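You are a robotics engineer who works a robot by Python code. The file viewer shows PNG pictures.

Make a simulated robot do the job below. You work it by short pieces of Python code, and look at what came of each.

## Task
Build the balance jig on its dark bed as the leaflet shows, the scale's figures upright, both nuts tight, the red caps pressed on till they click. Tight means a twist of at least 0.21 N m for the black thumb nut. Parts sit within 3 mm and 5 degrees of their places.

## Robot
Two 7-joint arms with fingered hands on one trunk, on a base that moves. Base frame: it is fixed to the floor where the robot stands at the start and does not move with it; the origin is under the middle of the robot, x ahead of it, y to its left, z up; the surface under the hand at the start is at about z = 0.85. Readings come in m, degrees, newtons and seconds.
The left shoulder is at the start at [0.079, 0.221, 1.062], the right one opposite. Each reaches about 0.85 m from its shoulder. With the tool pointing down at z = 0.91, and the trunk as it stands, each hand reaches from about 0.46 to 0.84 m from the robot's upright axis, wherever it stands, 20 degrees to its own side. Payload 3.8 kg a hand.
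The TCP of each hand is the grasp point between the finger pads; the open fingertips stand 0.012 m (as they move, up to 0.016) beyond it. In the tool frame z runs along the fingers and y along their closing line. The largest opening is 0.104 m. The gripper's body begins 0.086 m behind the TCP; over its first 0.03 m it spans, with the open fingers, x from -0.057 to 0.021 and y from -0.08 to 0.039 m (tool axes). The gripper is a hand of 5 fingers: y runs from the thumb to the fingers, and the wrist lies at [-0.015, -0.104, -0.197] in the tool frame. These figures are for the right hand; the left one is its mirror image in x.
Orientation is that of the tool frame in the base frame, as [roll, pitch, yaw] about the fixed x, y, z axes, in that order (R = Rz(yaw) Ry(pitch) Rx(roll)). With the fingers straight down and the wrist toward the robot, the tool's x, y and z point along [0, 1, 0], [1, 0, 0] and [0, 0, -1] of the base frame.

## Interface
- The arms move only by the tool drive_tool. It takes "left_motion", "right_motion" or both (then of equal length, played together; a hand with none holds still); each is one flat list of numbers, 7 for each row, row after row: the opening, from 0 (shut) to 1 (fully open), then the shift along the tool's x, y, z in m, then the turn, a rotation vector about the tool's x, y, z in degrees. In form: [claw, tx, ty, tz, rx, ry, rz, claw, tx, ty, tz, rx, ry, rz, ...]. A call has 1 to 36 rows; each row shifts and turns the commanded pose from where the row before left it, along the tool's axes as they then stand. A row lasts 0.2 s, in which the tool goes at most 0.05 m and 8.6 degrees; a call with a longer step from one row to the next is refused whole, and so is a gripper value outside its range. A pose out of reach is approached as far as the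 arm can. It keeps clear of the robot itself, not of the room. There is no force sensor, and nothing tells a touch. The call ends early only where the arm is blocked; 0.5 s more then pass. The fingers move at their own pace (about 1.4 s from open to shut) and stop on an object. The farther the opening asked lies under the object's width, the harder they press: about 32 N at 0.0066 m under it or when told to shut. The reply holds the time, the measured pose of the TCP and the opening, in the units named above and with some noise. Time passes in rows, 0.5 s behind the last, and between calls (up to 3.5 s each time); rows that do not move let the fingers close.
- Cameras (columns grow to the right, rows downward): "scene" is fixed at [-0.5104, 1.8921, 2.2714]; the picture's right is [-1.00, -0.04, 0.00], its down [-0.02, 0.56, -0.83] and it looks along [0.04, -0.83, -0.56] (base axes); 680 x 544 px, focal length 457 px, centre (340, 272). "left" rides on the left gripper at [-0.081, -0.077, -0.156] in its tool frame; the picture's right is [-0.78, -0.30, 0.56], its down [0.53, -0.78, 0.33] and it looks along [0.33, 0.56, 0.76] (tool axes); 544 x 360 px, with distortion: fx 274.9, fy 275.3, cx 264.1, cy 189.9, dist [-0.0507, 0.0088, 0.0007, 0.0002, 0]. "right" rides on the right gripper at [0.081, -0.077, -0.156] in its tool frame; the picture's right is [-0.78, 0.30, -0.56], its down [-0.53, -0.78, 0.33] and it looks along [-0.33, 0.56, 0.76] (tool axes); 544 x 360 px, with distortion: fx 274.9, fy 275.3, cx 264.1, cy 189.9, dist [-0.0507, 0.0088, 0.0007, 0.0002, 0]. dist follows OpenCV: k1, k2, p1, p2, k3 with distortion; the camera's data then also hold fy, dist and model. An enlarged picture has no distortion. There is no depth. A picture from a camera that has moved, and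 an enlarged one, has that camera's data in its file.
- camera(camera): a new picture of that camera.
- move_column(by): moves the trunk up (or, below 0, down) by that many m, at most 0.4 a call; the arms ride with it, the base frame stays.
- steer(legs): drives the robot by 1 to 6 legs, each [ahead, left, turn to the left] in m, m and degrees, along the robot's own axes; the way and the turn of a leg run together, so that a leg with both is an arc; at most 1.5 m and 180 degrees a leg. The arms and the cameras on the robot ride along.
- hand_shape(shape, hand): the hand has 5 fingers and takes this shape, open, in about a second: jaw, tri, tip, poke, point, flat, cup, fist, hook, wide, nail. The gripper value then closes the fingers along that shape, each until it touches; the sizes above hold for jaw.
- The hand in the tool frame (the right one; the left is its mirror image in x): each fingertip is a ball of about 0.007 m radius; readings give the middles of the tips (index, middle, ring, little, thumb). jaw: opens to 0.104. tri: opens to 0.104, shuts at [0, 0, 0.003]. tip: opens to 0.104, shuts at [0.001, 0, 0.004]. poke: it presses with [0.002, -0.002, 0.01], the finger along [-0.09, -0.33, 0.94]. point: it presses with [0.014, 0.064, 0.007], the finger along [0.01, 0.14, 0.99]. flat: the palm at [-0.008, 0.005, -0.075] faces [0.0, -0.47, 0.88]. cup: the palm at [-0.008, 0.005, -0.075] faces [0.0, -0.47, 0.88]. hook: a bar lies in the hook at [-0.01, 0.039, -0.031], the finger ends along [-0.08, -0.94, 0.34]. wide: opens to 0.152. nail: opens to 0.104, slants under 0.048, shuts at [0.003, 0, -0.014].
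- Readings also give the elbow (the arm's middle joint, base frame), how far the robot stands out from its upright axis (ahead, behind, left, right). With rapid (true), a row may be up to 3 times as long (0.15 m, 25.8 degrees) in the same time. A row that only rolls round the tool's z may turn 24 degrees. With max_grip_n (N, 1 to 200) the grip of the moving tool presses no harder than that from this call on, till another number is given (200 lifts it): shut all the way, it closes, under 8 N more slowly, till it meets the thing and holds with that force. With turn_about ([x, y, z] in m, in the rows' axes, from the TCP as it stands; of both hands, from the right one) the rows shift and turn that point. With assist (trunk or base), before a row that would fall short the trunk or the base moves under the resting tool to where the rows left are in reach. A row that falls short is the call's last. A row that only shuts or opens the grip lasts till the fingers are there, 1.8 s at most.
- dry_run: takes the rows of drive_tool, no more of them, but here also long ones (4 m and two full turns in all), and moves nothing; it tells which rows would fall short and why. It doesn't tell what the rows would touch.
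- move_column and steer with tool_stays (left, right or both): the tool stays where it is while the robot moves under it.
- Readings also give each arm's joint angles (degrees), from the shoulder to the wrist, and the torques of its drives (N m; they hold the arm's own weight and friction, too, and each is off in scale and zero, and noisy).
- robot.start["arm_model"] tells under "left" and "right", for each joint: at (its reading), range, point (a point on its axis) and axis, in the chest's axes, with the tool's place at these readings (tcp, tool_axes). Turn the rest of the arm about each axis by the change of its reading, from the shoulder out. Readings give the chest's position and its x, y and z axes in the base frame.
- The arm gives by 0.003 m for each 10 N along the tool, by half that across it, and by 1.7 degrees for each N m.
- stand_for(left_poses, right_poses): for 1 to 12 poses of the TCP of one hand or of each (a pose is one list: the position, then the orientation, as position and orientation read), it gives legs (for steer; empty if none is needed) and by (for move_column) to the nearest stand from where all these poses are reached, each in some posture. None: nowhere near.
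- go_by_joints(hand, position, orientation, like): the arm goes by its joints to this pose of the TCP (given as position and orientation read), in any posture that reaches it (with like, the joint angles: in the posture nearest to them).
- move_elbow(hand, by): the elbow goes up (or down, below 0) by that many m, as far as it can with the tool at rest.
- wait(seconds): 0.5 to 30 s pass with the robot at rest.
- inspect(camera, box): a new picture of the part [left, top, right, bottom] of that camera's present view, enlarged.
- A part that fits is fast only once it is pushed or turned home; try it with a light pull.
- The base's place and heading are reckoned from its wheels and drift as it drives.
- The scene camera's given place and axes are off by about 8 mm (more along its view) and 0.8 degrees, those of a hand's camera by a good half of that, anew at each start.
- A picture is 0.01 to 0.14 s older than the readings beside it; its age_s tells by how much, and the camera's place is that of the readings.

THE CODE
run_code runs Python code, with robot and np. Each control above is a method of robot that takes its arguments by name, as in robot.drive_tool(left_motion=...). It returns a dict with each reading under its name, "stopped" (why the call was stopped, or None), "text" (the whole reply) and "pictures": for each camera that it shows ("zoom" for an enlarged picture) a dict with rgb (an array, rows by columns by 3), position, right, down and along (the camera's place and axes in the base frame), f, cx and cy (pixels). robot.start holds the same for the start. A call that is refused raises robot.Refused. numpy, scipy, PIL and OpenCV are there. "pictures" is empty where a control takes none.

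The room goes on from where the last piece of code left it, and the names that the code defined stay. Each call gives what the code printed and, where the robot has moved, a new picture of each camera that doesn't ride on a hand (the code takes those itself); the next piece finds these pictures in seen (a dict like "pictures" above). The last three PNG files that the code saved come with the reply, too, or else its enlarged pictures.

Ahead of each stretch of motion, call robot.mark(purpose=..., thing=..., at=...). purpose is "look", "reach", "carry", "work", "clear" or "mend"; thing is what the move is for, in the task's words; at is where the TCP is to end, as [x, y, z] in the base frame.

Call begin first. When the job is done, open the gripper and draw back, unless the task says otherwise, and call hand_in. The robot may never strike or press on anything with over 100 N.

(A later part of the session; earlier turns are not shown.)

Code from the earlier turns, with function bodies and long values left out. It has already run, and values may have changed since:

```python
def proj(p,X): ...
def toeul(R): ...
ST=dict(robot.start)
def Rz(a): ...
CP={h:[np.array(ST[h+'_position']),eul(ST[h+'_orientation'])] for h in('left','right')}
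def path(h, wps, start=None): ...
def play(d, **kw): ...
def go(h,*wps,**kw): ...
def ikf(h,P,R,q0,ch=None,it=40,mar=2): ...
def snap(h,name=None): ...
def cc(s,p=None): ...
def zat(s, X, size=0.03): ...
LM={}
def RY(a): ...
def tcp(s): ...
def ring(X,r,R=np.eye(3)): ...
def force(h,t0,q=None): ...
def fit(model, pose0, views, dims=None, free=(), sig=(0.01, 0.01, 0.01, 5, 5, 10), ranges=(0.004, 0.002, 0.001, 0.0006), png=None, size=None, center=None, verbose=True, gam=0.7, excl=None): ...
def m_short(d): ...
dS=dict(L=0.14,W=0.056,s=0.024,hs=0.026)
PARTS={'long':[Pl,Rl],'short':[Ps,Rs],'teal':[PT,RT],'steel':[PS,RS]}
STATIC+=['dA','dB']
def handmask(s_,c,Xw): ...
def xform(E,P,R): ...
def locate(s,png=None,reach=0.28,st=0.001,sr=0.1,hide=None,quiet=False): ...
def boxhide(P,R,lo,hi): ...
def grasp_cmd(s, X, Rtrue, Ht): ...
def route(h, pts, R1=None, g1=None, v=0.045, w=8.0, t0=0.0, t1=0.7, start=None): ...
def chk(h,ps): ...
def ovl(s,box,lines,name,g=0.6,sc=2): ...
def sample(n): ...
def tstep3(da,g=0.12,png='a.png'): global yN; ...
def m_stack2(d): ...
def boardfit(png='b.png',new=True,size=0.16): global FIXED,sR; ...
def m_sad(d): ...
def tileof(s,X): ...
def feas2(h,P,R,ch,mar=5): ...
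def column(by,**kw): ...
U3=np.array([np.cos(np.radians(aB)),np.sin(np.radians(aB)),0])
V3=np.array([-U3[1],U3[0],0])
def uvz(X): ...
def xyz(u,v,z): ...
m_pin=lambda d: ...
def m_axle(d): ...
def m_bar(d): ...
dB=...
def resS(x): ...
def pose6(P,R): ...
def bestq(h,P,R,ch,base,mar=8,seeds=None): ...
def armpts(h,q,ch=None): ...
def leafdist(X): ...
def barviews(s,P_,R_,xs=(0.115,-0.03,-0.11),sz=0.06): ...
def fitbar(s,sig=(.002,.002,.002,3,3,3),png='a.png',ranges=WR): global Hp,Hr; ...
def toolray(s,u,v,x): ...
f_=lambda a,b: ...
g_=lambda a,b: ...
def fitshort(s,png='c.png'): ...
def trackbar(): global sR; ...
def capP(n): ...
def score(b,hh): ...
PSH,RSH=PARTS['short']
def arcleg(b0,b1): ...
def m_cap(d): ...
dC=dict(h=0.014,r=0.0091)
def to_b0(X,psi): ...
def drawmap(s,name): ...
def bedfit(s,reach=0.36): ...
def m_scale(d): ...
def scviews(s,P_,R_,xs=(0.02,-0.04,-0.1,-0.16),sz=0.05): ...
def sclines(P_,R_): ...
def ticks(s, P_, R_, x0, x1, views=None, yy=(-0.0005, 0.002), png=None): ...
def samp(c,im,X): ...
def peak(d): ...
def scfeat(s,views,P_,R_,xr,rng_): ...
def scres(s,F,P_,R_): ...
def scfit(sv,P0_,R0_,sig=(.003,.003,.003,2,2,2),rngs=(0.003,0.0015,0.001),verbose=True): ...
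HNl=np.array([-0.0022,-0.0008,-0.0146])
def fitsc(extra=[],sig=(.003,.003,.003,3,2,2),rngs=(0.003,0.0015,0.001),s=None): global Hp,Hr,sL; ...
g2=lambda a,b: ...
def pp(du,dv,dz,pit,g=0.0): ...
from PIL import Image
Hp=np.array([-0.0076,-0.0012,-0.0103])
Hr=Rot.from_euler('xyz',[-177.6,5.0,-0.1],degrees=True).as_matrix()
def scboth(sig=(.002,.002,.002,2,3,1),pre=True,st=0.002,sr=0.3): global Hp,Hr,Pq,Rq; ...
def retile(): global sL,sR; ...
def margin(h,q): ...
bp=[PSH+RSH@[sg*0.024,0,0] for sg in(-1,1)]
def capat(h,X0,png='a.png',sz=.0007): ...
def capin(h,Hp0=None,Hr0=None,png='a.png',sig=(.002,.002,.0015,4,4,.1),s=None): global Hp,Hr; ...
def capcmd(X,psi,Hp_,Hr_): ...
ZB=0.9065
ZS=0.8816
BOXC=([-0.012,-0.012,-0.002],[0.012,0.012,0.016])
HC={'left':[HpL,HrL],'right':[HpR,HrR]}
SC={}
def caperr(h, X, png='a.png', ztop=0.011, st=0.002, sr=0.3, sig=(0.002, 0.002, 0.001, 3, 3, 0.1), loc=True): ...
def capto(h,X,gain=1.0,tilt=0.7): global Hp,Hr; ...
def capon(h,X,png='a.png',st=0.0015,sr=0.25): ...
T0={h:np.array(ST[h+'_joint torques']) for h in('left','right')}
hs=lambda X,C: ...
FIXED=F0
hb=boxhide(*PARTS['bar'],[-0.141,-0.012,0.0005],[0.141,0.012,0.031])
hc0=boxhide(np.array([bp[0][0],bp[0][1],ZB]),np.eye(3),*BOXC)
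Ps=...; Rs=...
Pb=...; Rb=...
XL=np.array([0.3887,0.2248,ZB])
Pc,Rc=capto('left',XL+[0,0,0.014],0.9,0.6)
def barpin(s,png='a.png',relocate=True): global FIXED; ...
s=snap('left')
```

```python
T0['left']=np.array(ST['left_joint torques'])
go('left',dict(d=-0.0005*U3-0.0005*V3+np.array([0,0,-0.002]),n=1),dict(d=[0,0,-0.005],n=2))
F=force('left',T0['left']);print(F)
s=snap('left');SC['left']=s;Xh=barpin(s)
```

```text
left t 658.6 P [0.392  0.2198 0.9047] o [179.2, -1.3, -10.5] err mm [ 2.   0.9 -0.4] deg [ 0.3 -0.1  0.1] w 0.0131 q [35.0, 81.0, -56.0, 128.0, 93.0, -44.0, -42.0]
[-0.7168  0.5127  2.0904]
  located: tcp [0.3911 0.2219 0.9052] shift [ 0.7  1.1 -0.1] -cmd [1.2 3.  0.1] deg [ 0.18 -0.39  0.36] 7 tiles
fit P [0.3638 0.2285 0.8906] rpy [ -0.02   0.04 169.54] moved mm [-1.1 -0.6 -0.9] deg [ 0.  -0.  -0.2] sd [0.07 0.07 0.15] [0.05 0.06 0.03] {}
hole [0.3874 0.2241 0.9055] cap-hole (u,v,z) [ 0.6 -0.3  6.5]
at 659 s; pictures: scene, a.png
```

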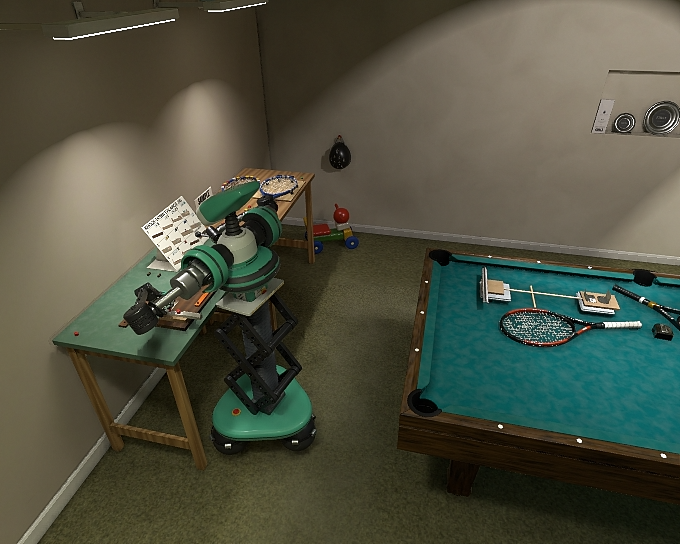

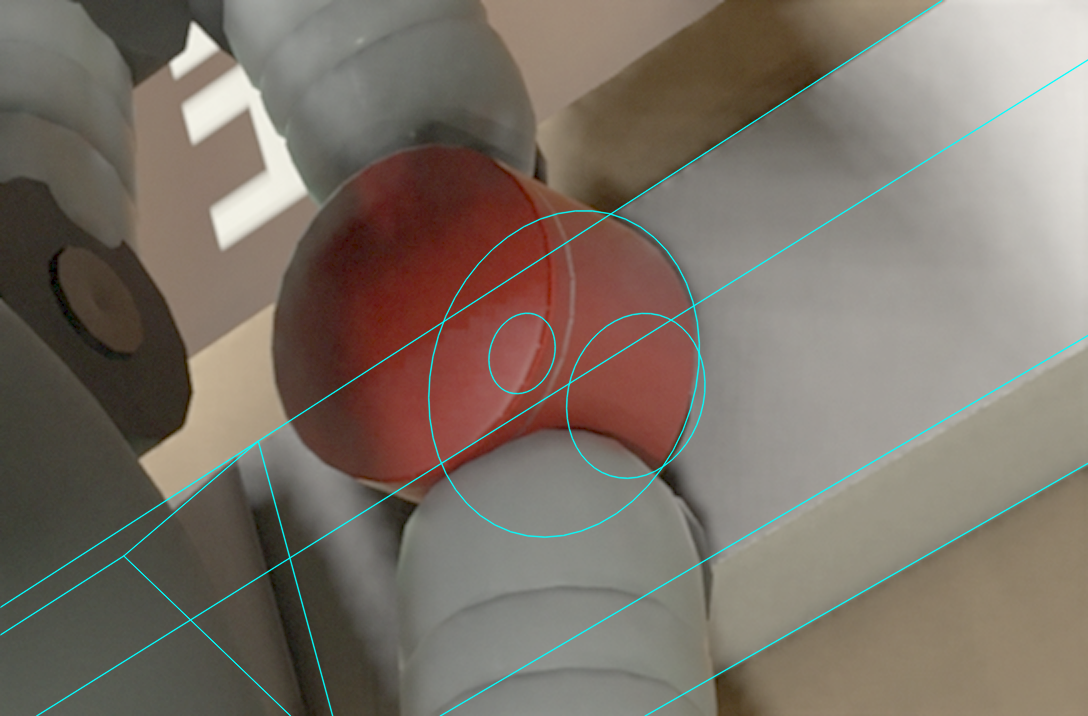

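```python
robot.mark(purpose='work',thing='red cap',at=[float(x) for x in CP['left'][0]+[0,0,0.005]])
go('left',dict(d=[0,0,-0.0045],n=2),dict(d=[0,0,0],g=0.24,jump=True,n=2),dict(d=-0.0006*V3+np.array([0,0,0.016]),n=2),dict(d=[0,0,0],g=0.0,jump=True,n=1),dict(d=[0,0,0],n=1),max_grip_n=20)
def capon2(X,png='a.png',bar=True):
    # the cap on its pin, measured against the part under it
    global FIXED
    h='left';s=snap(h);SC[h]=s;F0=dict(FIXED);FIXED={k:F0[k] for k in('bed','sad1','sad2','scale')}
    try: locate(s,st=0.0012,sr=0.2,reach=0.4,hide=hs)
    finally: FIXED=F0
    Cc=cc(s)['position'];P,R=tcp(s);hc=boxhide(X,np.eye(3),*BOXC);Xs=X
    if bar:
        vs=[(s,zat(s,PARTS['bar'][0]+PARTS['bar'][1]@[x,0,0.015],0.06)) for x in(-0.02,0.05,0.11)]
        Pb,Rb,_=fit(m_bar,PARTS['bar'],[v for v in vs if v[1] is not None],dB,sig=(.001,.001,.002,.3,1,.5),ranges=(0.003,0.002,0.001,0.0006),excl=lambda s_,c_,Y:handmask(s_,c_,Y)|hc(Y,Cc)|hc0(Y,Cc),png='c.png');Xs=Pb+Rb@[-0.024,0,0.0148]
    Pk,Rk,_=fit(m_cap,(Xs+[0,0,0.0005],np.eye(3)),[s],dC,sig=(.0005,.0005,.002,1,1,.1),ranges=(0.002,0.001,0.0006),excl=handmask,size=0.04,verbose=False)
    e=Pk-Xs;tips=np.array(ST[h+'_fingertips'])[[0,4]];tw=tips@R.T+P-Pk
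    print('seat',Xs,'cap-seat (u,v,z) mm',np.round([e@U3*1000,e@V3*1000,e[2]*1000],1),'tips on cap (u,v,z)',np.round(np.c_[tw@U3,tw@V3,tw[:,2]]*1000,1).tolist(),'F',force(h,T0[h]).round(1))
    uv=proj(cc(s),X+[0,0,0.01])[0]
    ovl(s,[uv[0]-45,uv[1]-30,uv[0]+46,uv[1]+30],[ring(Xs,0.0091),ring(Xs+[0,0,0.014],0.0088)],png,g=0.5);return Pk
T0['left']=np.array(ST['left_joint torques'])
Pk=capon2(XL)
```

```text
left t 662.8 P [0.3913 0.2192 0.9148] o [179.2, -1.3, -10.5] err mm [ 1.4  0.9 -1.8] deg [ 0.3 -0.1  0.1] w 0.0 q [35.0, 81.0, -55.0, 128.0, 94.0, -46.0, -42.0]
  located: tcp [0.391  0.222  0.9164] shift [ 0.9  1.3 -0.7] -cmd [ 1.2  3.7 -0.2] deg [ 0.19 -0.46  0.35] 6 tiles
fit P [0.3631 0.2284 0.8908] rpy [ -0.15   0.06 169.18] moved mm [-1.7 -0.6 -0.7] deg [ 0.1 -0.1 -0.5] sd [0.07 0.07 0.15] [0.1  0.1  0.05] {}
seat [0.3866 0.2239 0.9056] cap-seat (u,v,z) mm [ 0.3 -0.1  2.1] tips on cap (u,v,z) [[-2.0, -4.4, 22.2], [1.4, 6.6, 24.1]] F [0. 0. 0.]
at 663 s; pictures: scene, a.png
```

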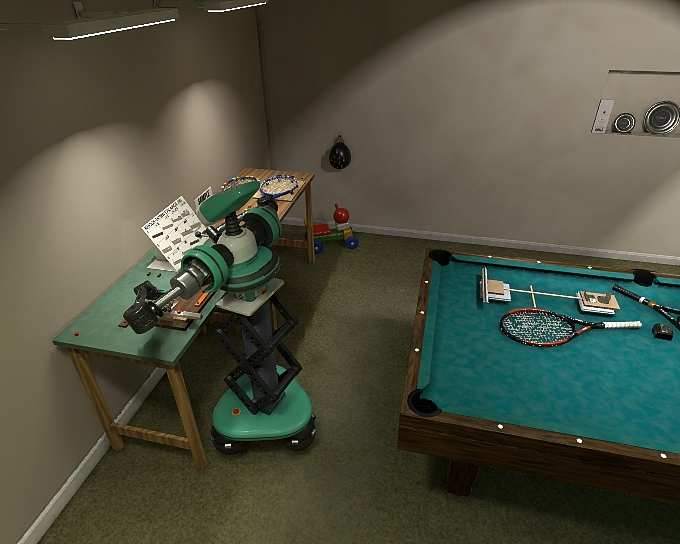

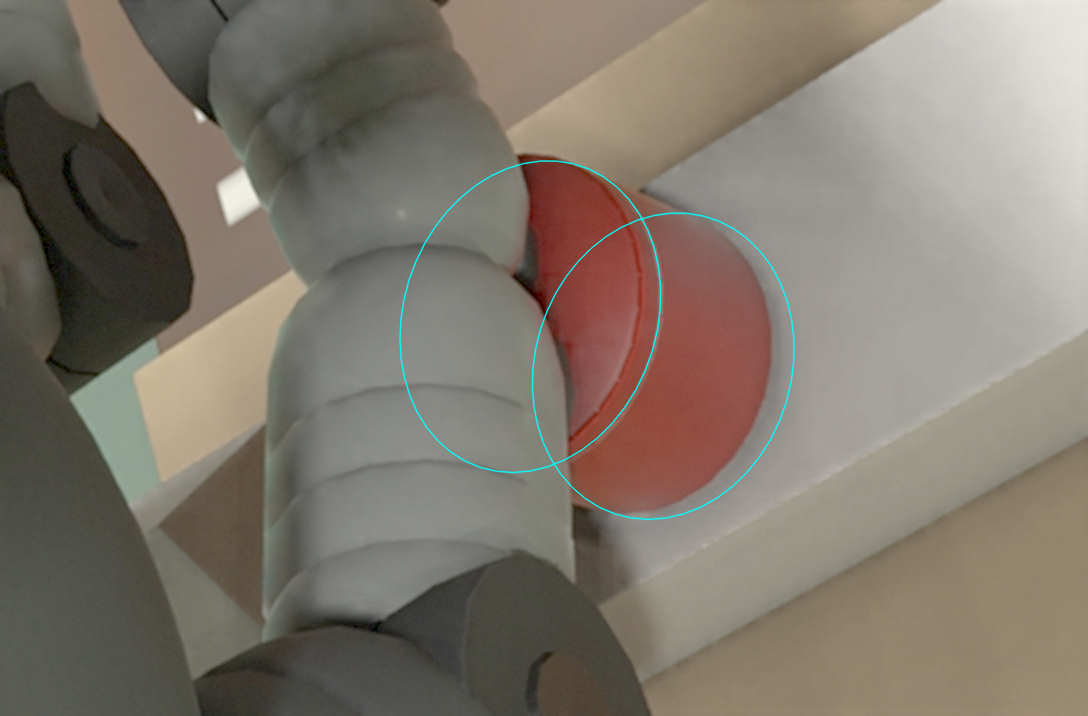

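```python
Ppre=CP['left'][0].copy()
go('left',dict(d=-0.0008*V3+0.0003*U3+np.array([0,0,-0.002]),n=1),dict(d=[0,0,-0.0135],n=4),dict(d=[0,0,0],n=1))
Pk=capon2(XL)
```

```text
left t 664.3 P [0.3927 0.2173 0.9135] o [178.6, -1.7, -10.5] err mm [ 2.7 -0.2 12.4] deg [-0.4 -0.4  0.1] w 0.0 q [35.0, 81.0, -55.0, 128.0, 94.0, -45.0, -43.0]
  located: tcp [0.3915 0.2197 0.9125] shift [-0.7  1.1  0.3] -cmd [ 1.5  2.2 11.4] deg [-0.48 -0.65  0.38] 6 tiles
fit P [0.3629 0.2284 0.891 ] rpy [ -0.13   0.44 169.28] moved mm [-1.9 -0.7 -0.5] deg [ 0.  -0.5 -0.4] sd [0.07 0.07 0.15] [0.11 0.11 0.06] {}
seat [0.3864 0.2239 0.906 ] cap-seat (u,v,z) mm [0.3 0.1 1.2] tips on cap (u,v,z) [[-0.4, -5.3, 20.7], [2.6, 4.7, 21.5]] F [ -0.   -3.8 -25.7]
at 664 s; pictures: scene, a.png
```

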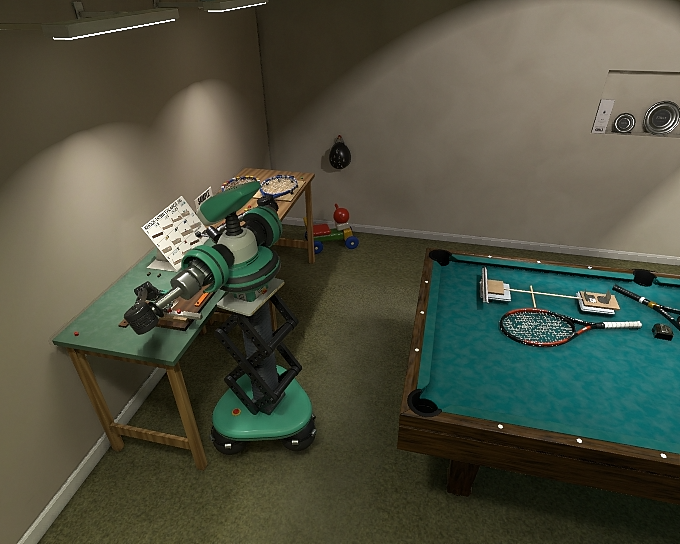

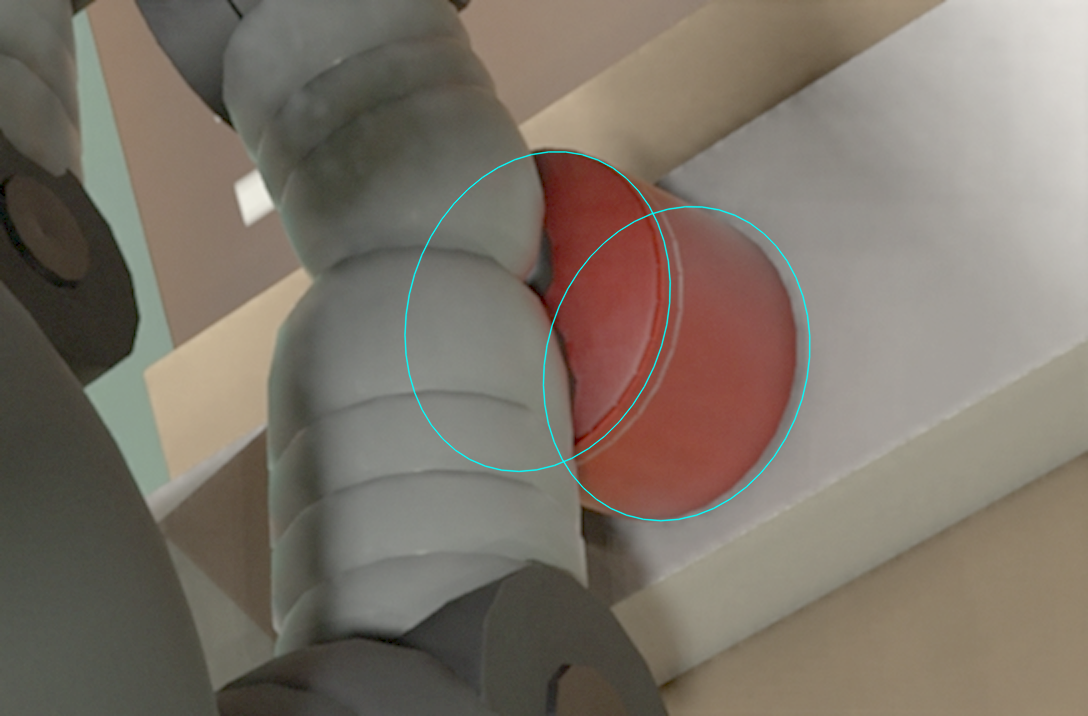

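```python
def twocaps(s,png='b.png'):
    ax=PARTS['short'][1][:,0];X0=np.array([bp[0][0],bp[0][1],ZB])
    P0,_,_=fit(m_cap,(X0,np.eye(3)),[s],dC,sig=(.002,.002,.0001,.3,.3,.1),ranges=(0.003,0.002,0.001,0.0006),excl=handmask,size=0.04,verbose=False,png=png)
    P1,_,_=fit(m_cap,(P0+0.048*ax,np.eye(3)),[s],dC,sig=(.002,.002,.0001,.3,.3,.1),ranges=(0.003,0.002,0.001,0.0006),excl=handmask,size=0.04,verbose=False)
    C=cc(s)['position'];d=(P1+[0,0,0.004]-C);d/=-d[2]
    print('cap0',P0,'cap1 at the same height',P1,'spacing %.2f'%(np.linalg.norm((P1-P0)[:2])*1000),'yaw %.2f'%np.degrees(np.arctan2(*(P1-P0)[[1,0]])),'dz if 48: %.2f'%(((P1-P0)@ax-0.048)/(d@ax)*1000+(P1-P0)[2]*1000))
twocaps(SC['left']);print(ST['left_fingertips'])
```

```text
cap0 [0.3397 0.2327 0.9065] cap1 at the same height [0.387  0.2236 0.9065] spacing 48.11 yaw -10.82 dz if 48: 0.21
[[-0.0054, 0.0023, -0.0156], [0.0084, -0.003, -0.059], [0.0245, -0.0047, -0.0657], [0.0368, -0.0068, -0.0708], [-0.0023, -0.0077, -0.0165]]
at 664 s; pictures: b.png
```

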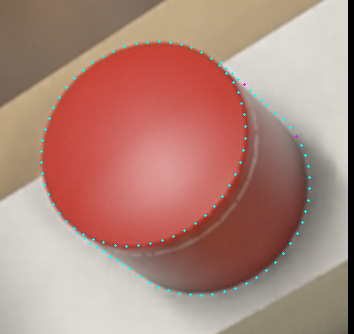

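```python
P,R=CP['left'];P1=Ppre-0.0004*U3+[0,0,0.0005];P2=P1-[0,0,0.0172]
go('left',dict(P=P+[0,0,0.012],n=2),dict(P=P1,n=1),dict(P=P1,g=0.27,jump=True,n=1),dict(P=P1,n=1),dict(P=P2,n=3))
T0['left']=np.array(ST['left_joint torques'])
Pk=capon2(XL);sA=SC['left']
```

```text
left t 667.0 P [0.3915 0.219  0.9006] o [179.1, -1.3, -10.5] err mm [2.  0.6 0.7] deg [ 0.2 -0.1  0.1] w 0.0281 q [34.0, 80.0, -56.0, 127.0, 92.0, -44.0, -43.0]
  located: tcp [0.3911 0.2212 0.9007] shift [-1.5  0.3 -1.3] -cmd [1.6 2.8 0.8] deg [ 0.04 -0.42  0.36] 6 tiles
fit P [0.3633 0.228  0.8908] rpy [ -0.06   0.16 169.17] moved mm [-1.6 -1.1 -0.7] deg [ 0.  -0.2 -0.5] sd [0.1  0.1  0.23] [0.11 0.16 0.08] {}
seat [0.3868 0.2235 0.9056] cap-seat (u,v,z) mm [ 0.4 -0.1  0.3] tips on cap (u,v,z) [[1.6, -22.4, 9.1], [1.6, 19.6, 9.3]] F [0. 0. 0.]
at 667 s; pictures: scene, a.png
```

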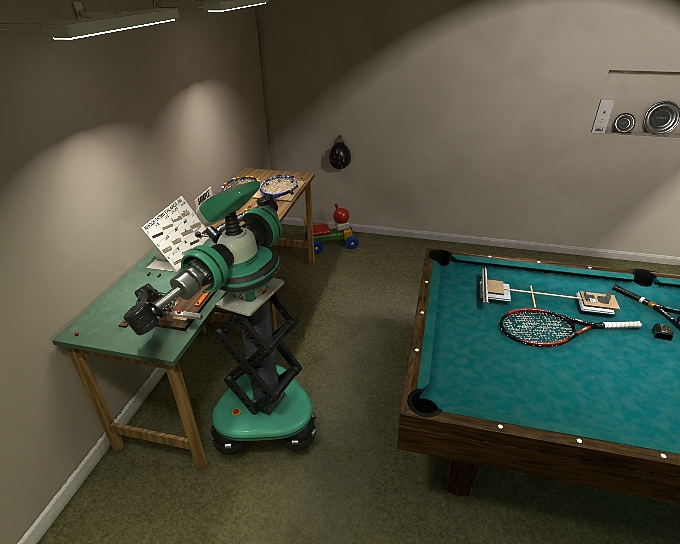

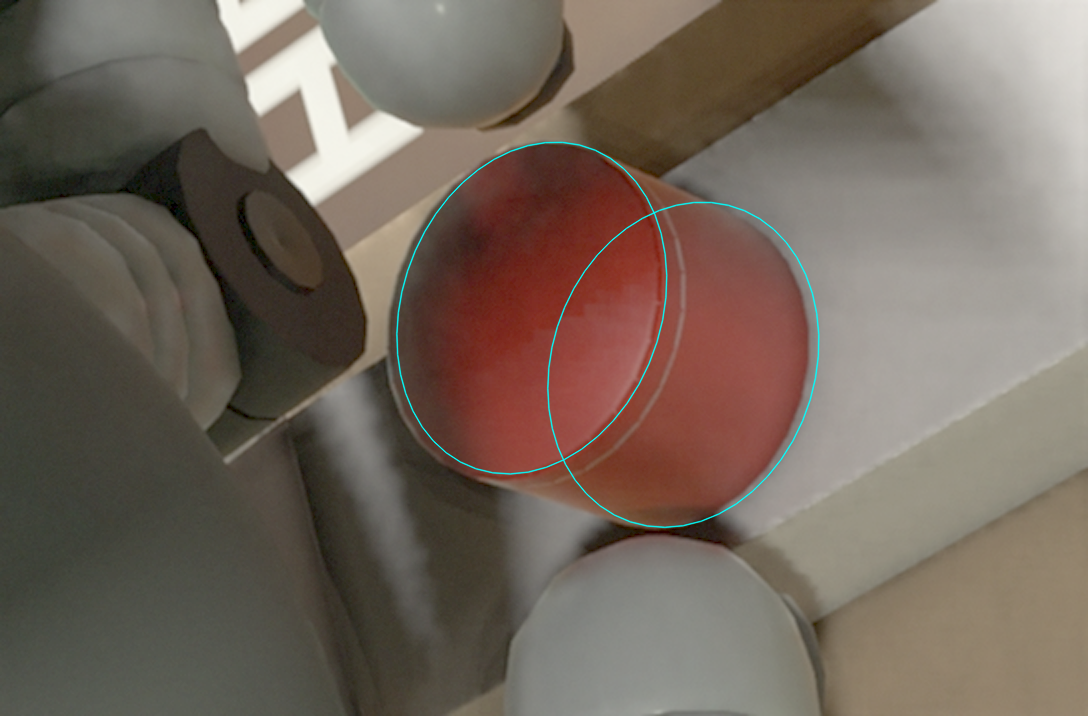

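```python
go('left',dict(d=-0.0004*U3+0.0009*V3,n=1),dict(d=[0,0,0],n=1,g=0.0,jump=True),dict(d=[0,0,0],n=1),dict(d=np.array([0,0,0.0026])+0.0005*U3,n=2),max_grip_n=5)
Pk=capon2(XL);twocaps(SC['left'])
```

```text
left t 669.1 P [0.3914 0.2208 0.9044] o [179.1, -1.3, -10.5] err mm [1.7 1.6 1.9] deg [ 0.2 -0.1  0.1] w 0.0131 q [34.0, 81.0, -56.0, 127.0, 92.0, -44.0, -43.0]
  located: tcp [0.3902 0.2209 0.9019] shift [ 0.3  0.2 -1.6] -cmd [ 0.4  1.6 -0.6] deg [-0.   -0.33  0.32] 7 tiles
fit P [0.3631 0.2271 0.8917] rpy [ -0.25   0.61 169.63] moved mm [-1.7 -2.   0.2] deg [ 0.1 -0.6 -0.1] sd [0.08 0.11 0.23] [0.11 0.13 0.07] {}
seat [0.3866 0.2227 0.9067] cap-seat (u,v,z) mm [0.4 0.2 0.7] tips on cap (u,v,z) [[0.2, -14.4, 7.6], [-0.3, 14.8, 8.9]] F [-0.   1.1  3.2]
cap0 [0.3396 0.2308 0.9065] cap1 at the same height [0.3875 0.2223 0.9065] spacing 48.65 yaw -10.12 dz if 48: 1.19
at 669 s; pictures: scene, a.png, b.png
```

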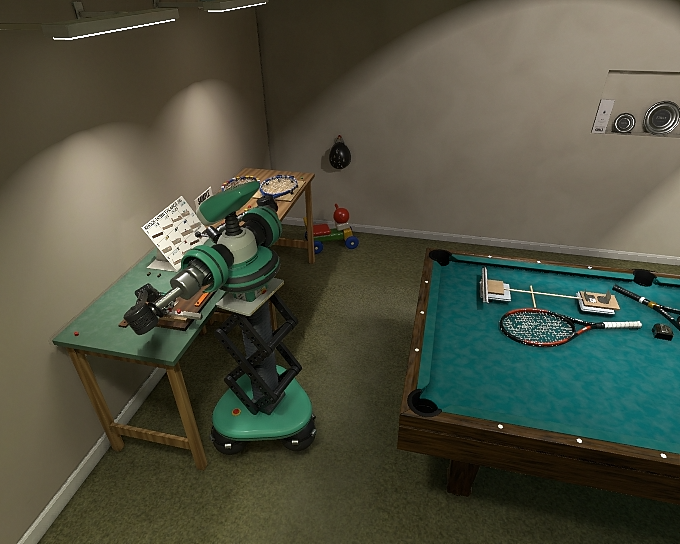

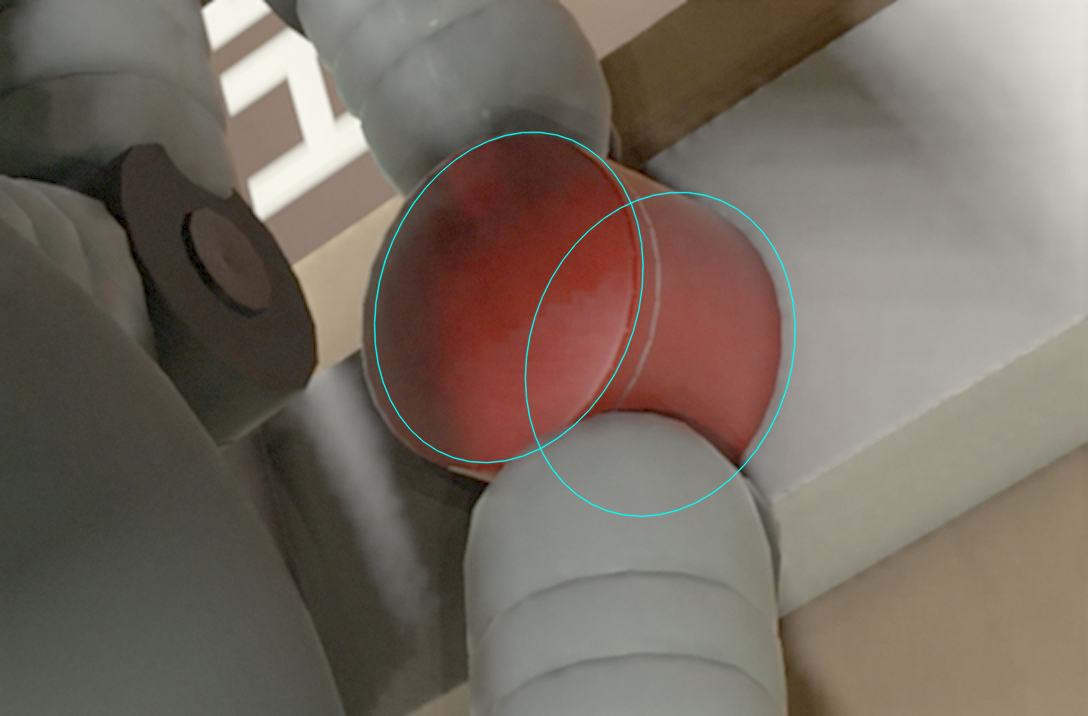

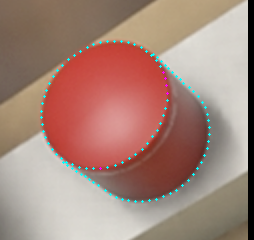

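```python
print(ST['left_fingertips'])
go('left',dict(d=np.array([0,0,-0.0042])+0.0003*V3,n=2));print(force('left',T0['left']))
robot.mark(purpose='clear',thing='red cap',at=[float(x) for x in CP['left'][0]+[0,0,0.047]])
go('left',dict(d=[0,0,0.001],g=0.275,jump=True,n=2),dict(d=[0,0,0.016],n=1),dict(d=[0,0,0.030],n=2))
s=snap('left');F0=dict(FIXED);FIXED={k:F0[k] for k in('bed','sad1','sad2','scale')}
locate(s,st=0.0012,sr=0.2,reach=0.4,hide=hs);FIXED=F0
Cc=cc(s)['position'];hc=boxhide(XL,np.eye(3),*BOXC)
vs=[(s,zat(s,PSH+RSH@[x,y,0.015],0.06)) for x,y in((-0.055,0.0),(0.01,0.0))]
Ps,Rs,_=fit(m_short,PARTS['short'],vs,dS,sig=(.002,.002,.001,.5,.5,1),ranges=(0.003,0.002,0.001,0.0006),excl=lambda s_,c_,X:handmask(s_,c_,X)|hb(X,Cc)|hc(X,Cc)|hc0(X,Cc),png='a.png')
twocaps(s);drawmap(s,'c.png')
```

```text
[[-0.003, 0.0132, -0.0129], [0.0075, -0.0035, -0.0533], [0.0245, -0.0054, -0.0612], [0.0361, -0.0072, -0.0674], [-0.0033, -0.0159, -0.0148]]
left t 669.9 P [0.392  0.2212 0.899 ] o [179.0, -1.5, -10.5] err mm [2.2 1.7 0.7] deg [ 0.1 -0.2  0.1] w 0.0133 q [33.0, 80.0, -56.0, 127.0, 92.0, -44.0, -43.0]
[ 0.5235 -0.8781 -2.3957]
left t 672.1 P [0.3907 0.2193 0.9455] o [179.1, -1.5, -10.5] err mm [ 0.9 -0.2  0.2] deg [ 0.2 -0.2  0.1] w 0.0281 q [37.0, 84.0, -52.0, 131.0, 96.0, -48.0, -40.0]
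  located: tcp [0.39   0.2218 0.9442] shift [-0.8  1.  -1.2] -cmd [ 0.3  2.3 -1.1] deg [-0.06 -0.66  0.37] 6 tiles
fit P [0.3642 0.228  0.8705] rpy [-0.39 -0.4  -9.29] moved mm [-1.  -0.6 -1.2] deg [-0.4 -0.3  0.6] sd [0.1  0.06 0.26] [0.09 0.23 0.06] {}
cap0 [0.3402 0.2326 0.9065] cap1 at the same height [0.3876 0.2247 0.9065] spacing 47.99 yaw -9.46 dz if 48: -0.04
at 672 s; pictures: scene, a.png, b.png, c.png
```

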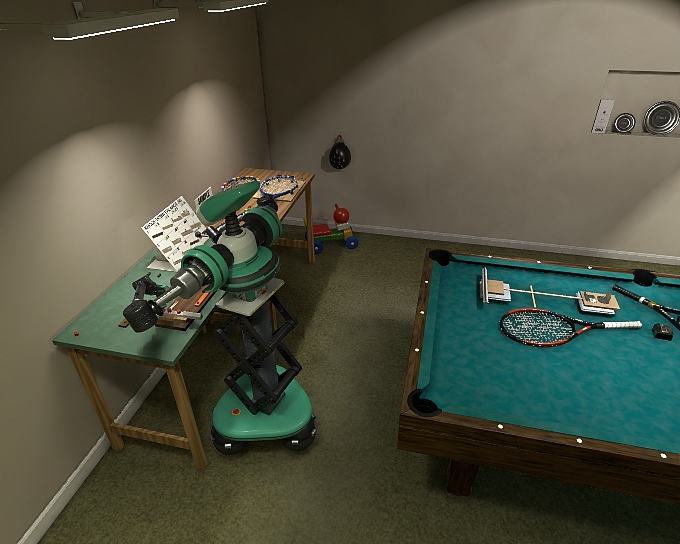

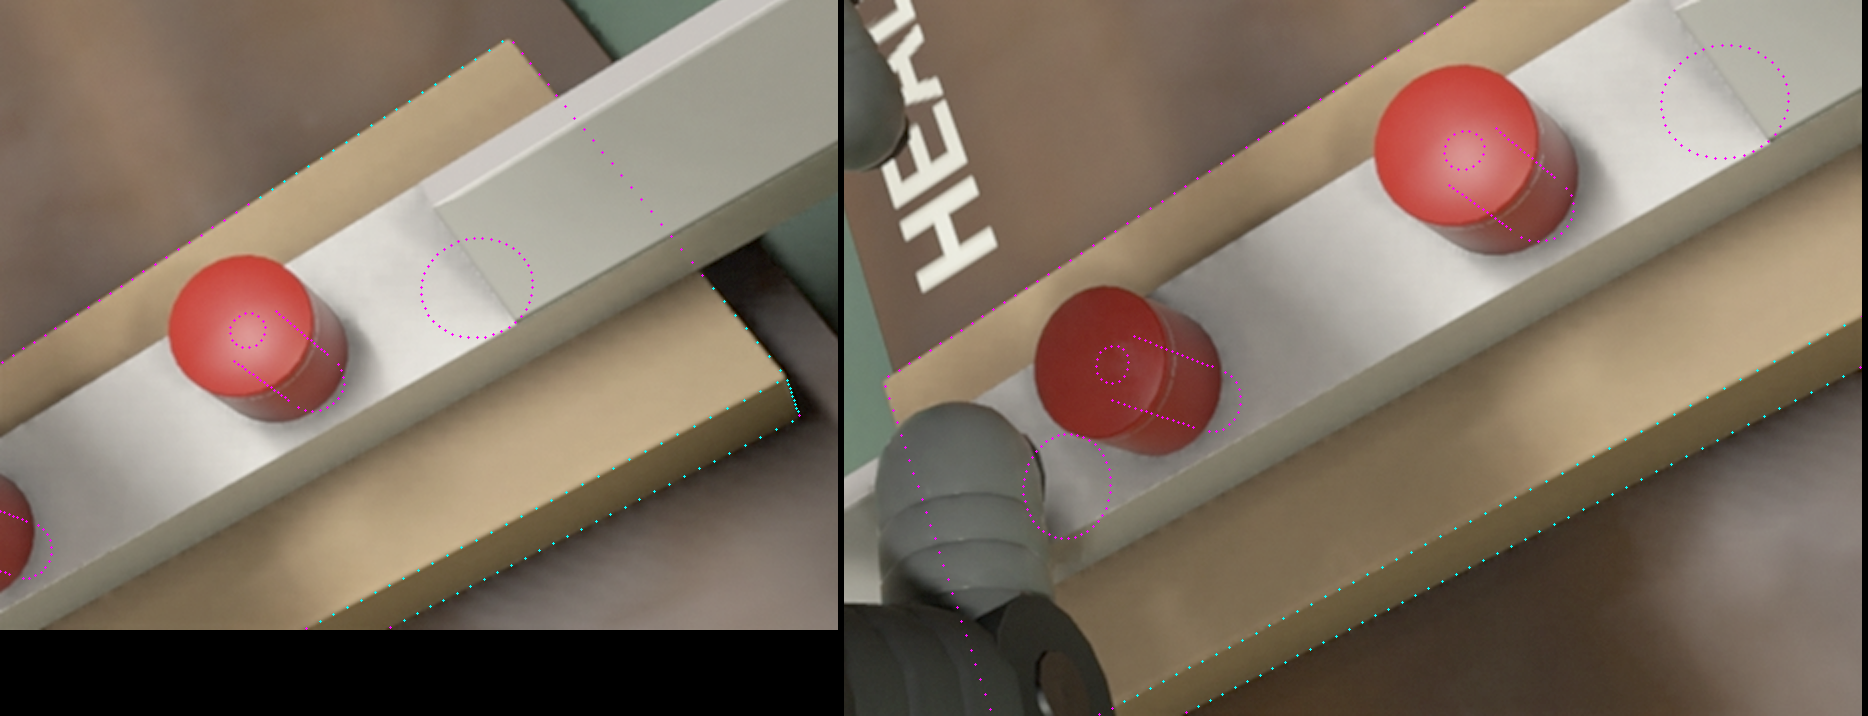

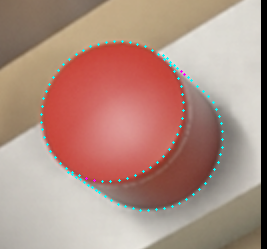

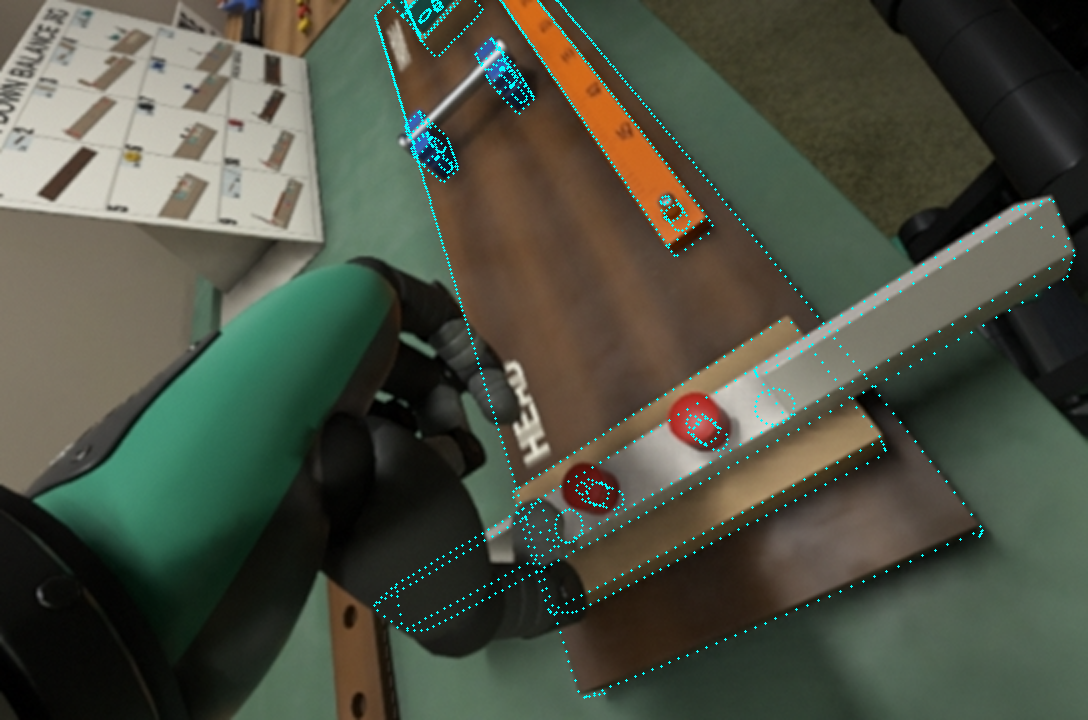

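```python
PARTS['short']=(np.array([Ps[0],Ps[1],0.8717]),Rz(toeul(Rs)[2]))
PS1=-12
X1=LM['c1']+[-0.0003,-0.0058,-0.0142];Ph=X1+[0,0,0.0075]-RY(PS1)@np.array(HNl)
hov=Ph+[-0.001,0,0.025]
p1=route('left',[(xyz(0.44,0.33,0.955),-78),(xyz(0.62,0.44,0.912),-32),(hov,PS1)],R1=RY(PS1),v=0.048)
print([np.round(uvz(p[0]),3).tolist() for p in p1])
if chk('left',p1+path('left',[dict(P=Ph-[0,0,0.004],n=1)],start=p1[-1])):
    robot.mark(purpose='reach',thing='red cap',at=[float(x) for x in Ph])
    play({'left':p1})
    sL=snap('left');Image.fromarray(sL['p']['rgb']).resize((1088,720),Image.LANCZOS).save('b.png')
    Pc1,Rc1,_=fit(m_cap,(X1,np.eye(3)),[sL],dC,sig=(.005,.005,.001,.5,.5,.1),ranges=(0.006,0.003,0.002,0.001,0.0006),png='a.png',excl=handmask,size=0.04)
    print(tcp(sL)[0]-CP['left'][0])
```

```text
[[0.373, 0.299, 0.95], [0.404, 0.313, 0.954], [0.435, 0.328, 0.955], [0.466, 0.344, 0.954], [0.495, 0.362, 0.95], [0.524, 0.382, 0.943], [0.553, 0.402, 0.934], [0.584, 0.421, 0.924], [0.616, 0.438, 0.913], [0.652, 0.454, 0.9], [0.688, 0.469, 0.884], [0.723, 0.482, 0.868]]
13 rows: every row is in reach
left 
left t 675.5 P [0.8024 0.3417 0.873 ] o [179.8, -0.1, 78.1] err mm [3.  0.4 5.5] deg [ 0.1 -0.2  0.1] w 0.0281 q [60.0, 42.0, -53.0, 42.0, 58.0, -44.0, 10.0]
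fit P [0.7992 0.3404 0.849 ] rpy [ 0.14 -0.22 -0.  ] moved mm [-0.   1.1 -0.6] deg [ 0.1 -0.2  0. ] sd [0.17 0.12 0.33] [0.22 0.22 0.06] {}
[0.0028 0.0015 0.0042]
at 676 s; pictures: scene, b.png, a.png
```

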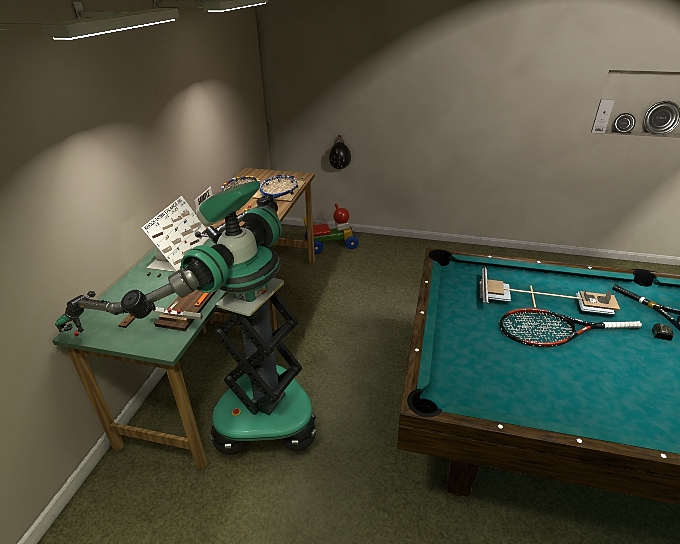

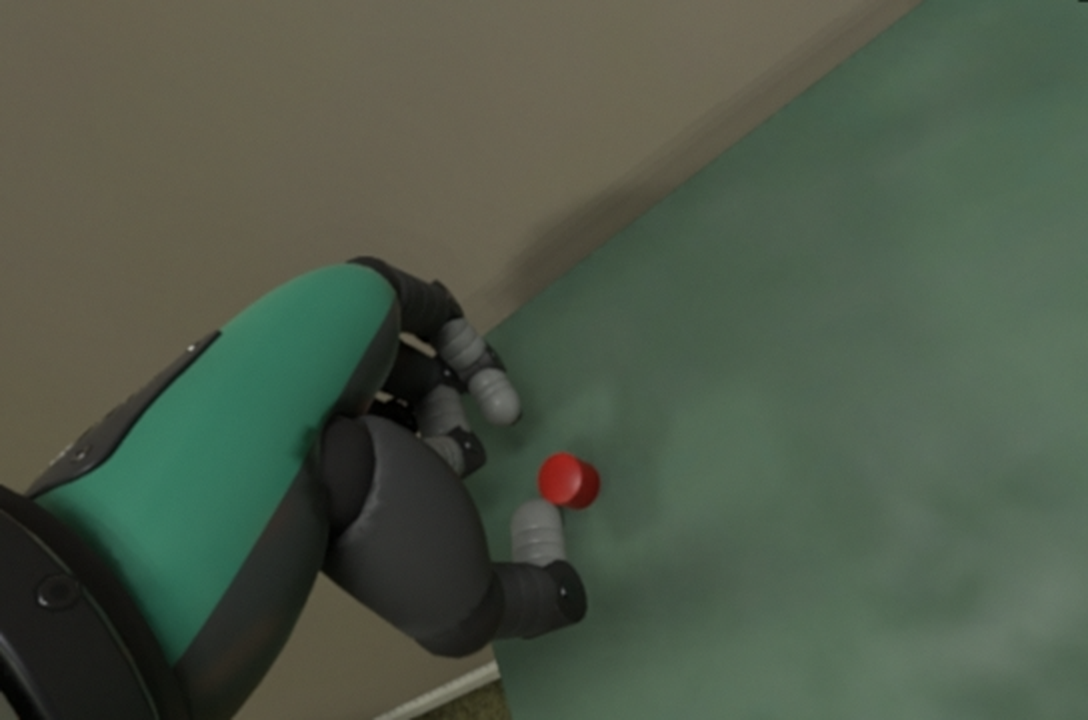

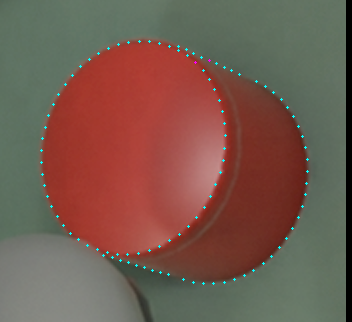

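```python
Xc=Pc1.copy()
Pg,Rg=grasp_cmd(sL,Xc+[0,0,0.0085],RY(PS1),HNl);Pg[:2]=CP['left'][0][:2]+0.8*(Pg-CP['left'][0])[:2];print(Pg,Pg-CP['left'][0])
t0L=np.array(ST['left_joint torques'])
go('left',dict(P=Pg+[0,0,0.016],R=Rg,n=1),dict(P=Pg,n=2))
sL,Pk=capat('left',Xc,sz=0.001);print(force('left',t0L))
```

```text
[0.798  0.3409 0.8387] [-0.0015 -0.0004 -0.0288]
left t 676.5 P [0.8007 0.3408 0.8436] o [179.8, -0.1, 78.1] err mm [ 2.7 -0.1  4.9] deg [ 0.2 -0.4  0.2] w 0.0284 q [59.0, 39.0, -53.0, 37.0, 59.0, -41.0, 6.0]
cap [0.8001 0.3385 0.8483] in tool mm [-2.1 -1.4 -5.8] tips [[-2.7, 20.5, -14.2], [-1.9, -22.5, -15.3]] mid [ -2.3  -1.  -14.8]
[ 0.0498  0.404  -1.9786]
at 677 s; pictures: scene, a.png
```

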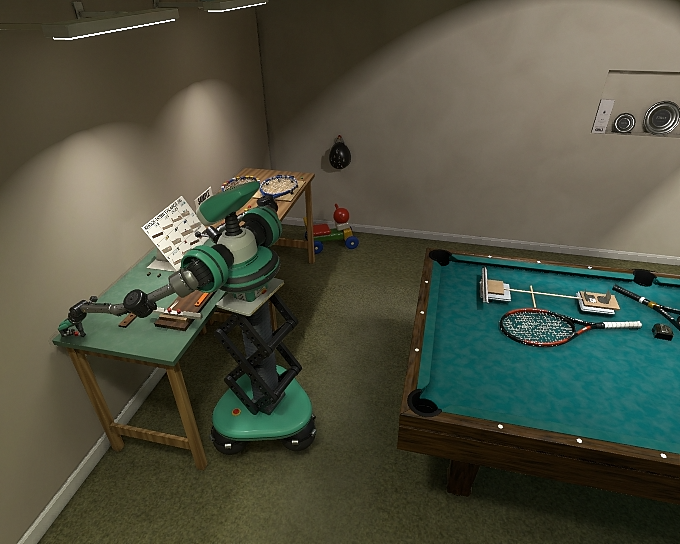

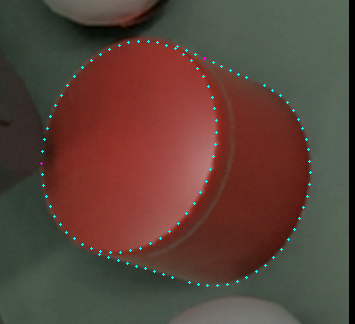

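```python
P,R=CP['left']
go('left',dict(d=R@[0.0001,-0.0002,0.0008],n=1),dict(d=[0,0,0],n=1,g=0.0,jump=True),dict(d=[0,0,0],n=2,g=0.0),max_grip_n=6)
print(ST['left_width'],ST['left_fingertips'])
XL=np.array([LM['pS1'][0],LM['pS1'][1],ZS])
if ST['left_width']>0.009:
    STATIC.remove('c1')
    robot.mark(purpose='carry',thing='red cap',at=[float(x) for x in XL[:2]]+[0.876])
    go('left',dict(d=[0,0,0.008],n=1),dict(d=np.array([0,0,0.012]),n=1))
    sL,Pk,Rk=capin('left',np.array([-0.0026,-0.001,-0.0068]),RY(0).T@Rz(-90))
    HC['left']=[Hp.copy(),Hr.copy()]
    for PSP in(-112,-120):
        PL,RL=capcmd(XL+[-0.0013,-0.0025,0.011+0.016],PSP,*HC['left'])
        pl=route('left',[(xyz(0.63,0.42,0.92),-35),(xyz(0.44,0.27,0.96),-85),(xyz(0.30,0.185,0.945),PSP+3),(PL,PSP)],R1=RL,v=0.045)
        p2=pl+path('left',[dict(d=[0,0,-0.03],n=2)],start=pl[-1]);chk('left',p2)
        q=np.array(ST['left_joint angles'])
        for P_,R_,g in p2: q,e=ikf('left',P_,R_,q)
        print('   ',q.round().tolist(),round(e,4))
    print([np.round(uvz(p[0]),3).tolist() for p in pl])
```

```text
left t 677.8 P [0.8008 0.3412 0.8431] o [179.7, -0.1, 78.1] err mm [3.  0.2 5.2] deg [ 0.2 -0.5  0.2] w 0.0148 q [59.0, 39.0, -53.0, 36.0, 59.0, -41.0, 6.0]
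0.0148 [[-0.0028, 0.0133, -0.0138], [0.0091, -0.0039, -0.047], [0.025, -0.0068, -0.0564], [0.0364, -0.0078, -0.062], [-0.0023, -0.0171, -0.0149]]
left t 678.7 P [0.8004 0.3422 0.8614] o [179.8, -0.1, 78.2] err mm [2.6 1.2 3.5] deg [ 0.2 -0.4  0.3] w 0.0124 q [59.0, 42.0, -53.0, 42.0, 58.0, -43.0, 9.0]
in hand mm [-3.2 -0.8 -6.5] axis [ 0.009  0.045 -0.999] tips [[-2.8, 13.3, -13.8], [-3.0, -13.9, -14.8]] world [0.7985 0.3395 0.8676] [ 0.041 -0.003  0.999]
17 rows: every row is in reach
left 
    [34.0, 59.0, -65.0, 130.0, 70.0, -51.0, -30.0] 0.0
18 rows: every row is in reach
left 
    [36.0, 57.0, -64.0, 127.0, 77.0, -55.0, -40.0] 0.0
[[0.696, 0.465, 0.879], [0.668, 0.446, 0.9], [0.64, 0.427, 0.916], [0.611, 0.406, 0.926], [0.583, 0.384, 0.936], [0.554, 0.36, 0.944], [0.526, 0.336, 0.951], [0.497, 0.312, 0.956], [0.467, 0.289, 0.959], [0.436, 0.267, 0.96], [0.407, 0.247, 0.959], [0.378, 0.228, 0.957], [0.349, 0.21, 0.954], [0.314, 0.191, 0.948], [0.282, 0.178, 0.932], [0.261, 0.172, 0.902]]
at 679 s; pictures: scene, a.png
```

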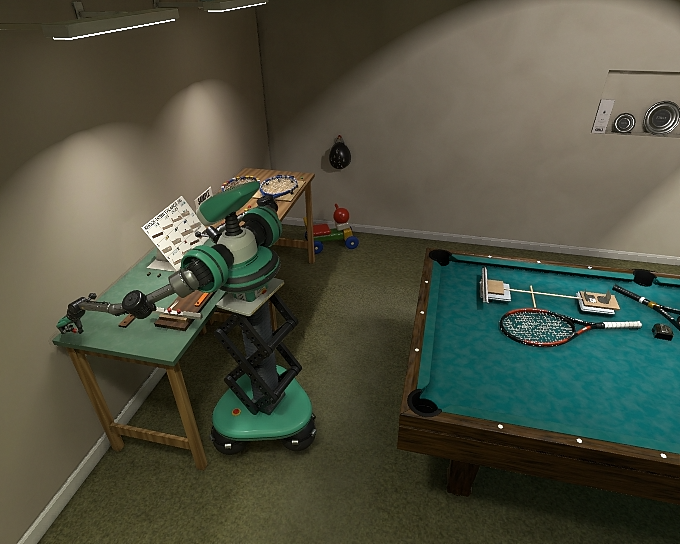

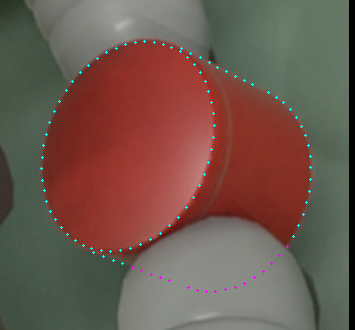

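```python
PSP=-116
PL,RL=capcmd(XL+[-0.0013,-0.0025,0.011+0.016],PSP,*HC['left'])
pl=route('left',[(xyz(0.63,0.42,0.92),-35),(xyz(0.44,0.27,0.96),-85),(xyz(0.30,0.185,0.945),PSP+3),(PL,PSP)],R1=RL,v=0.045)
print(armpts('left',q).round(3)[[3,5]])
if armpts('left',q)[3][2]>1.02 and chk('left',pl):
    play({'left':pl})
    F0=dict(FIXED);FIXED={k:F0[k] for k in('bed','sad1','sad2','scale')}
    try: caperr('left',XL,'a.png',st=0.002,sr=0.3)
    finally: FIXED=F0
    drawmap(SC['left'],'c.png')
```

```text
[[0.321 0.538 1.096]
 [0.356 0.212 1.065]]
16 rows: every row is in reach
left 
left t 683.0 P [0.2903 0.1226 0.9031] o [177.6, -1.0, -26.0] err mm [2.5 1.5 1. ] deg [-0.1 -0.5 -0. ] w 0.0123 q [40.0, 60.0, -65.0, 132.0, 76.0, -54.0, -32.0]
  located: tcp [0.2897 0.1211 0.9021] shift [-0.9 -1.7 -1.6] -cmd [ 1.9  0.  -0. ] deg [-0.35 -0.73  0.19] 6 tiles
left in hand [-2.6 -0.9 -6.4] axis(u,v) [-0.033  0.001] cap-foot (u,v,z) mm [ 1.5 -2.4 26.9] tips [[-2.8, 13.3, -13.8], [-2.2, -13.8, -15.0]]
at 683 s; pictures: scene, a.png, c.png
```

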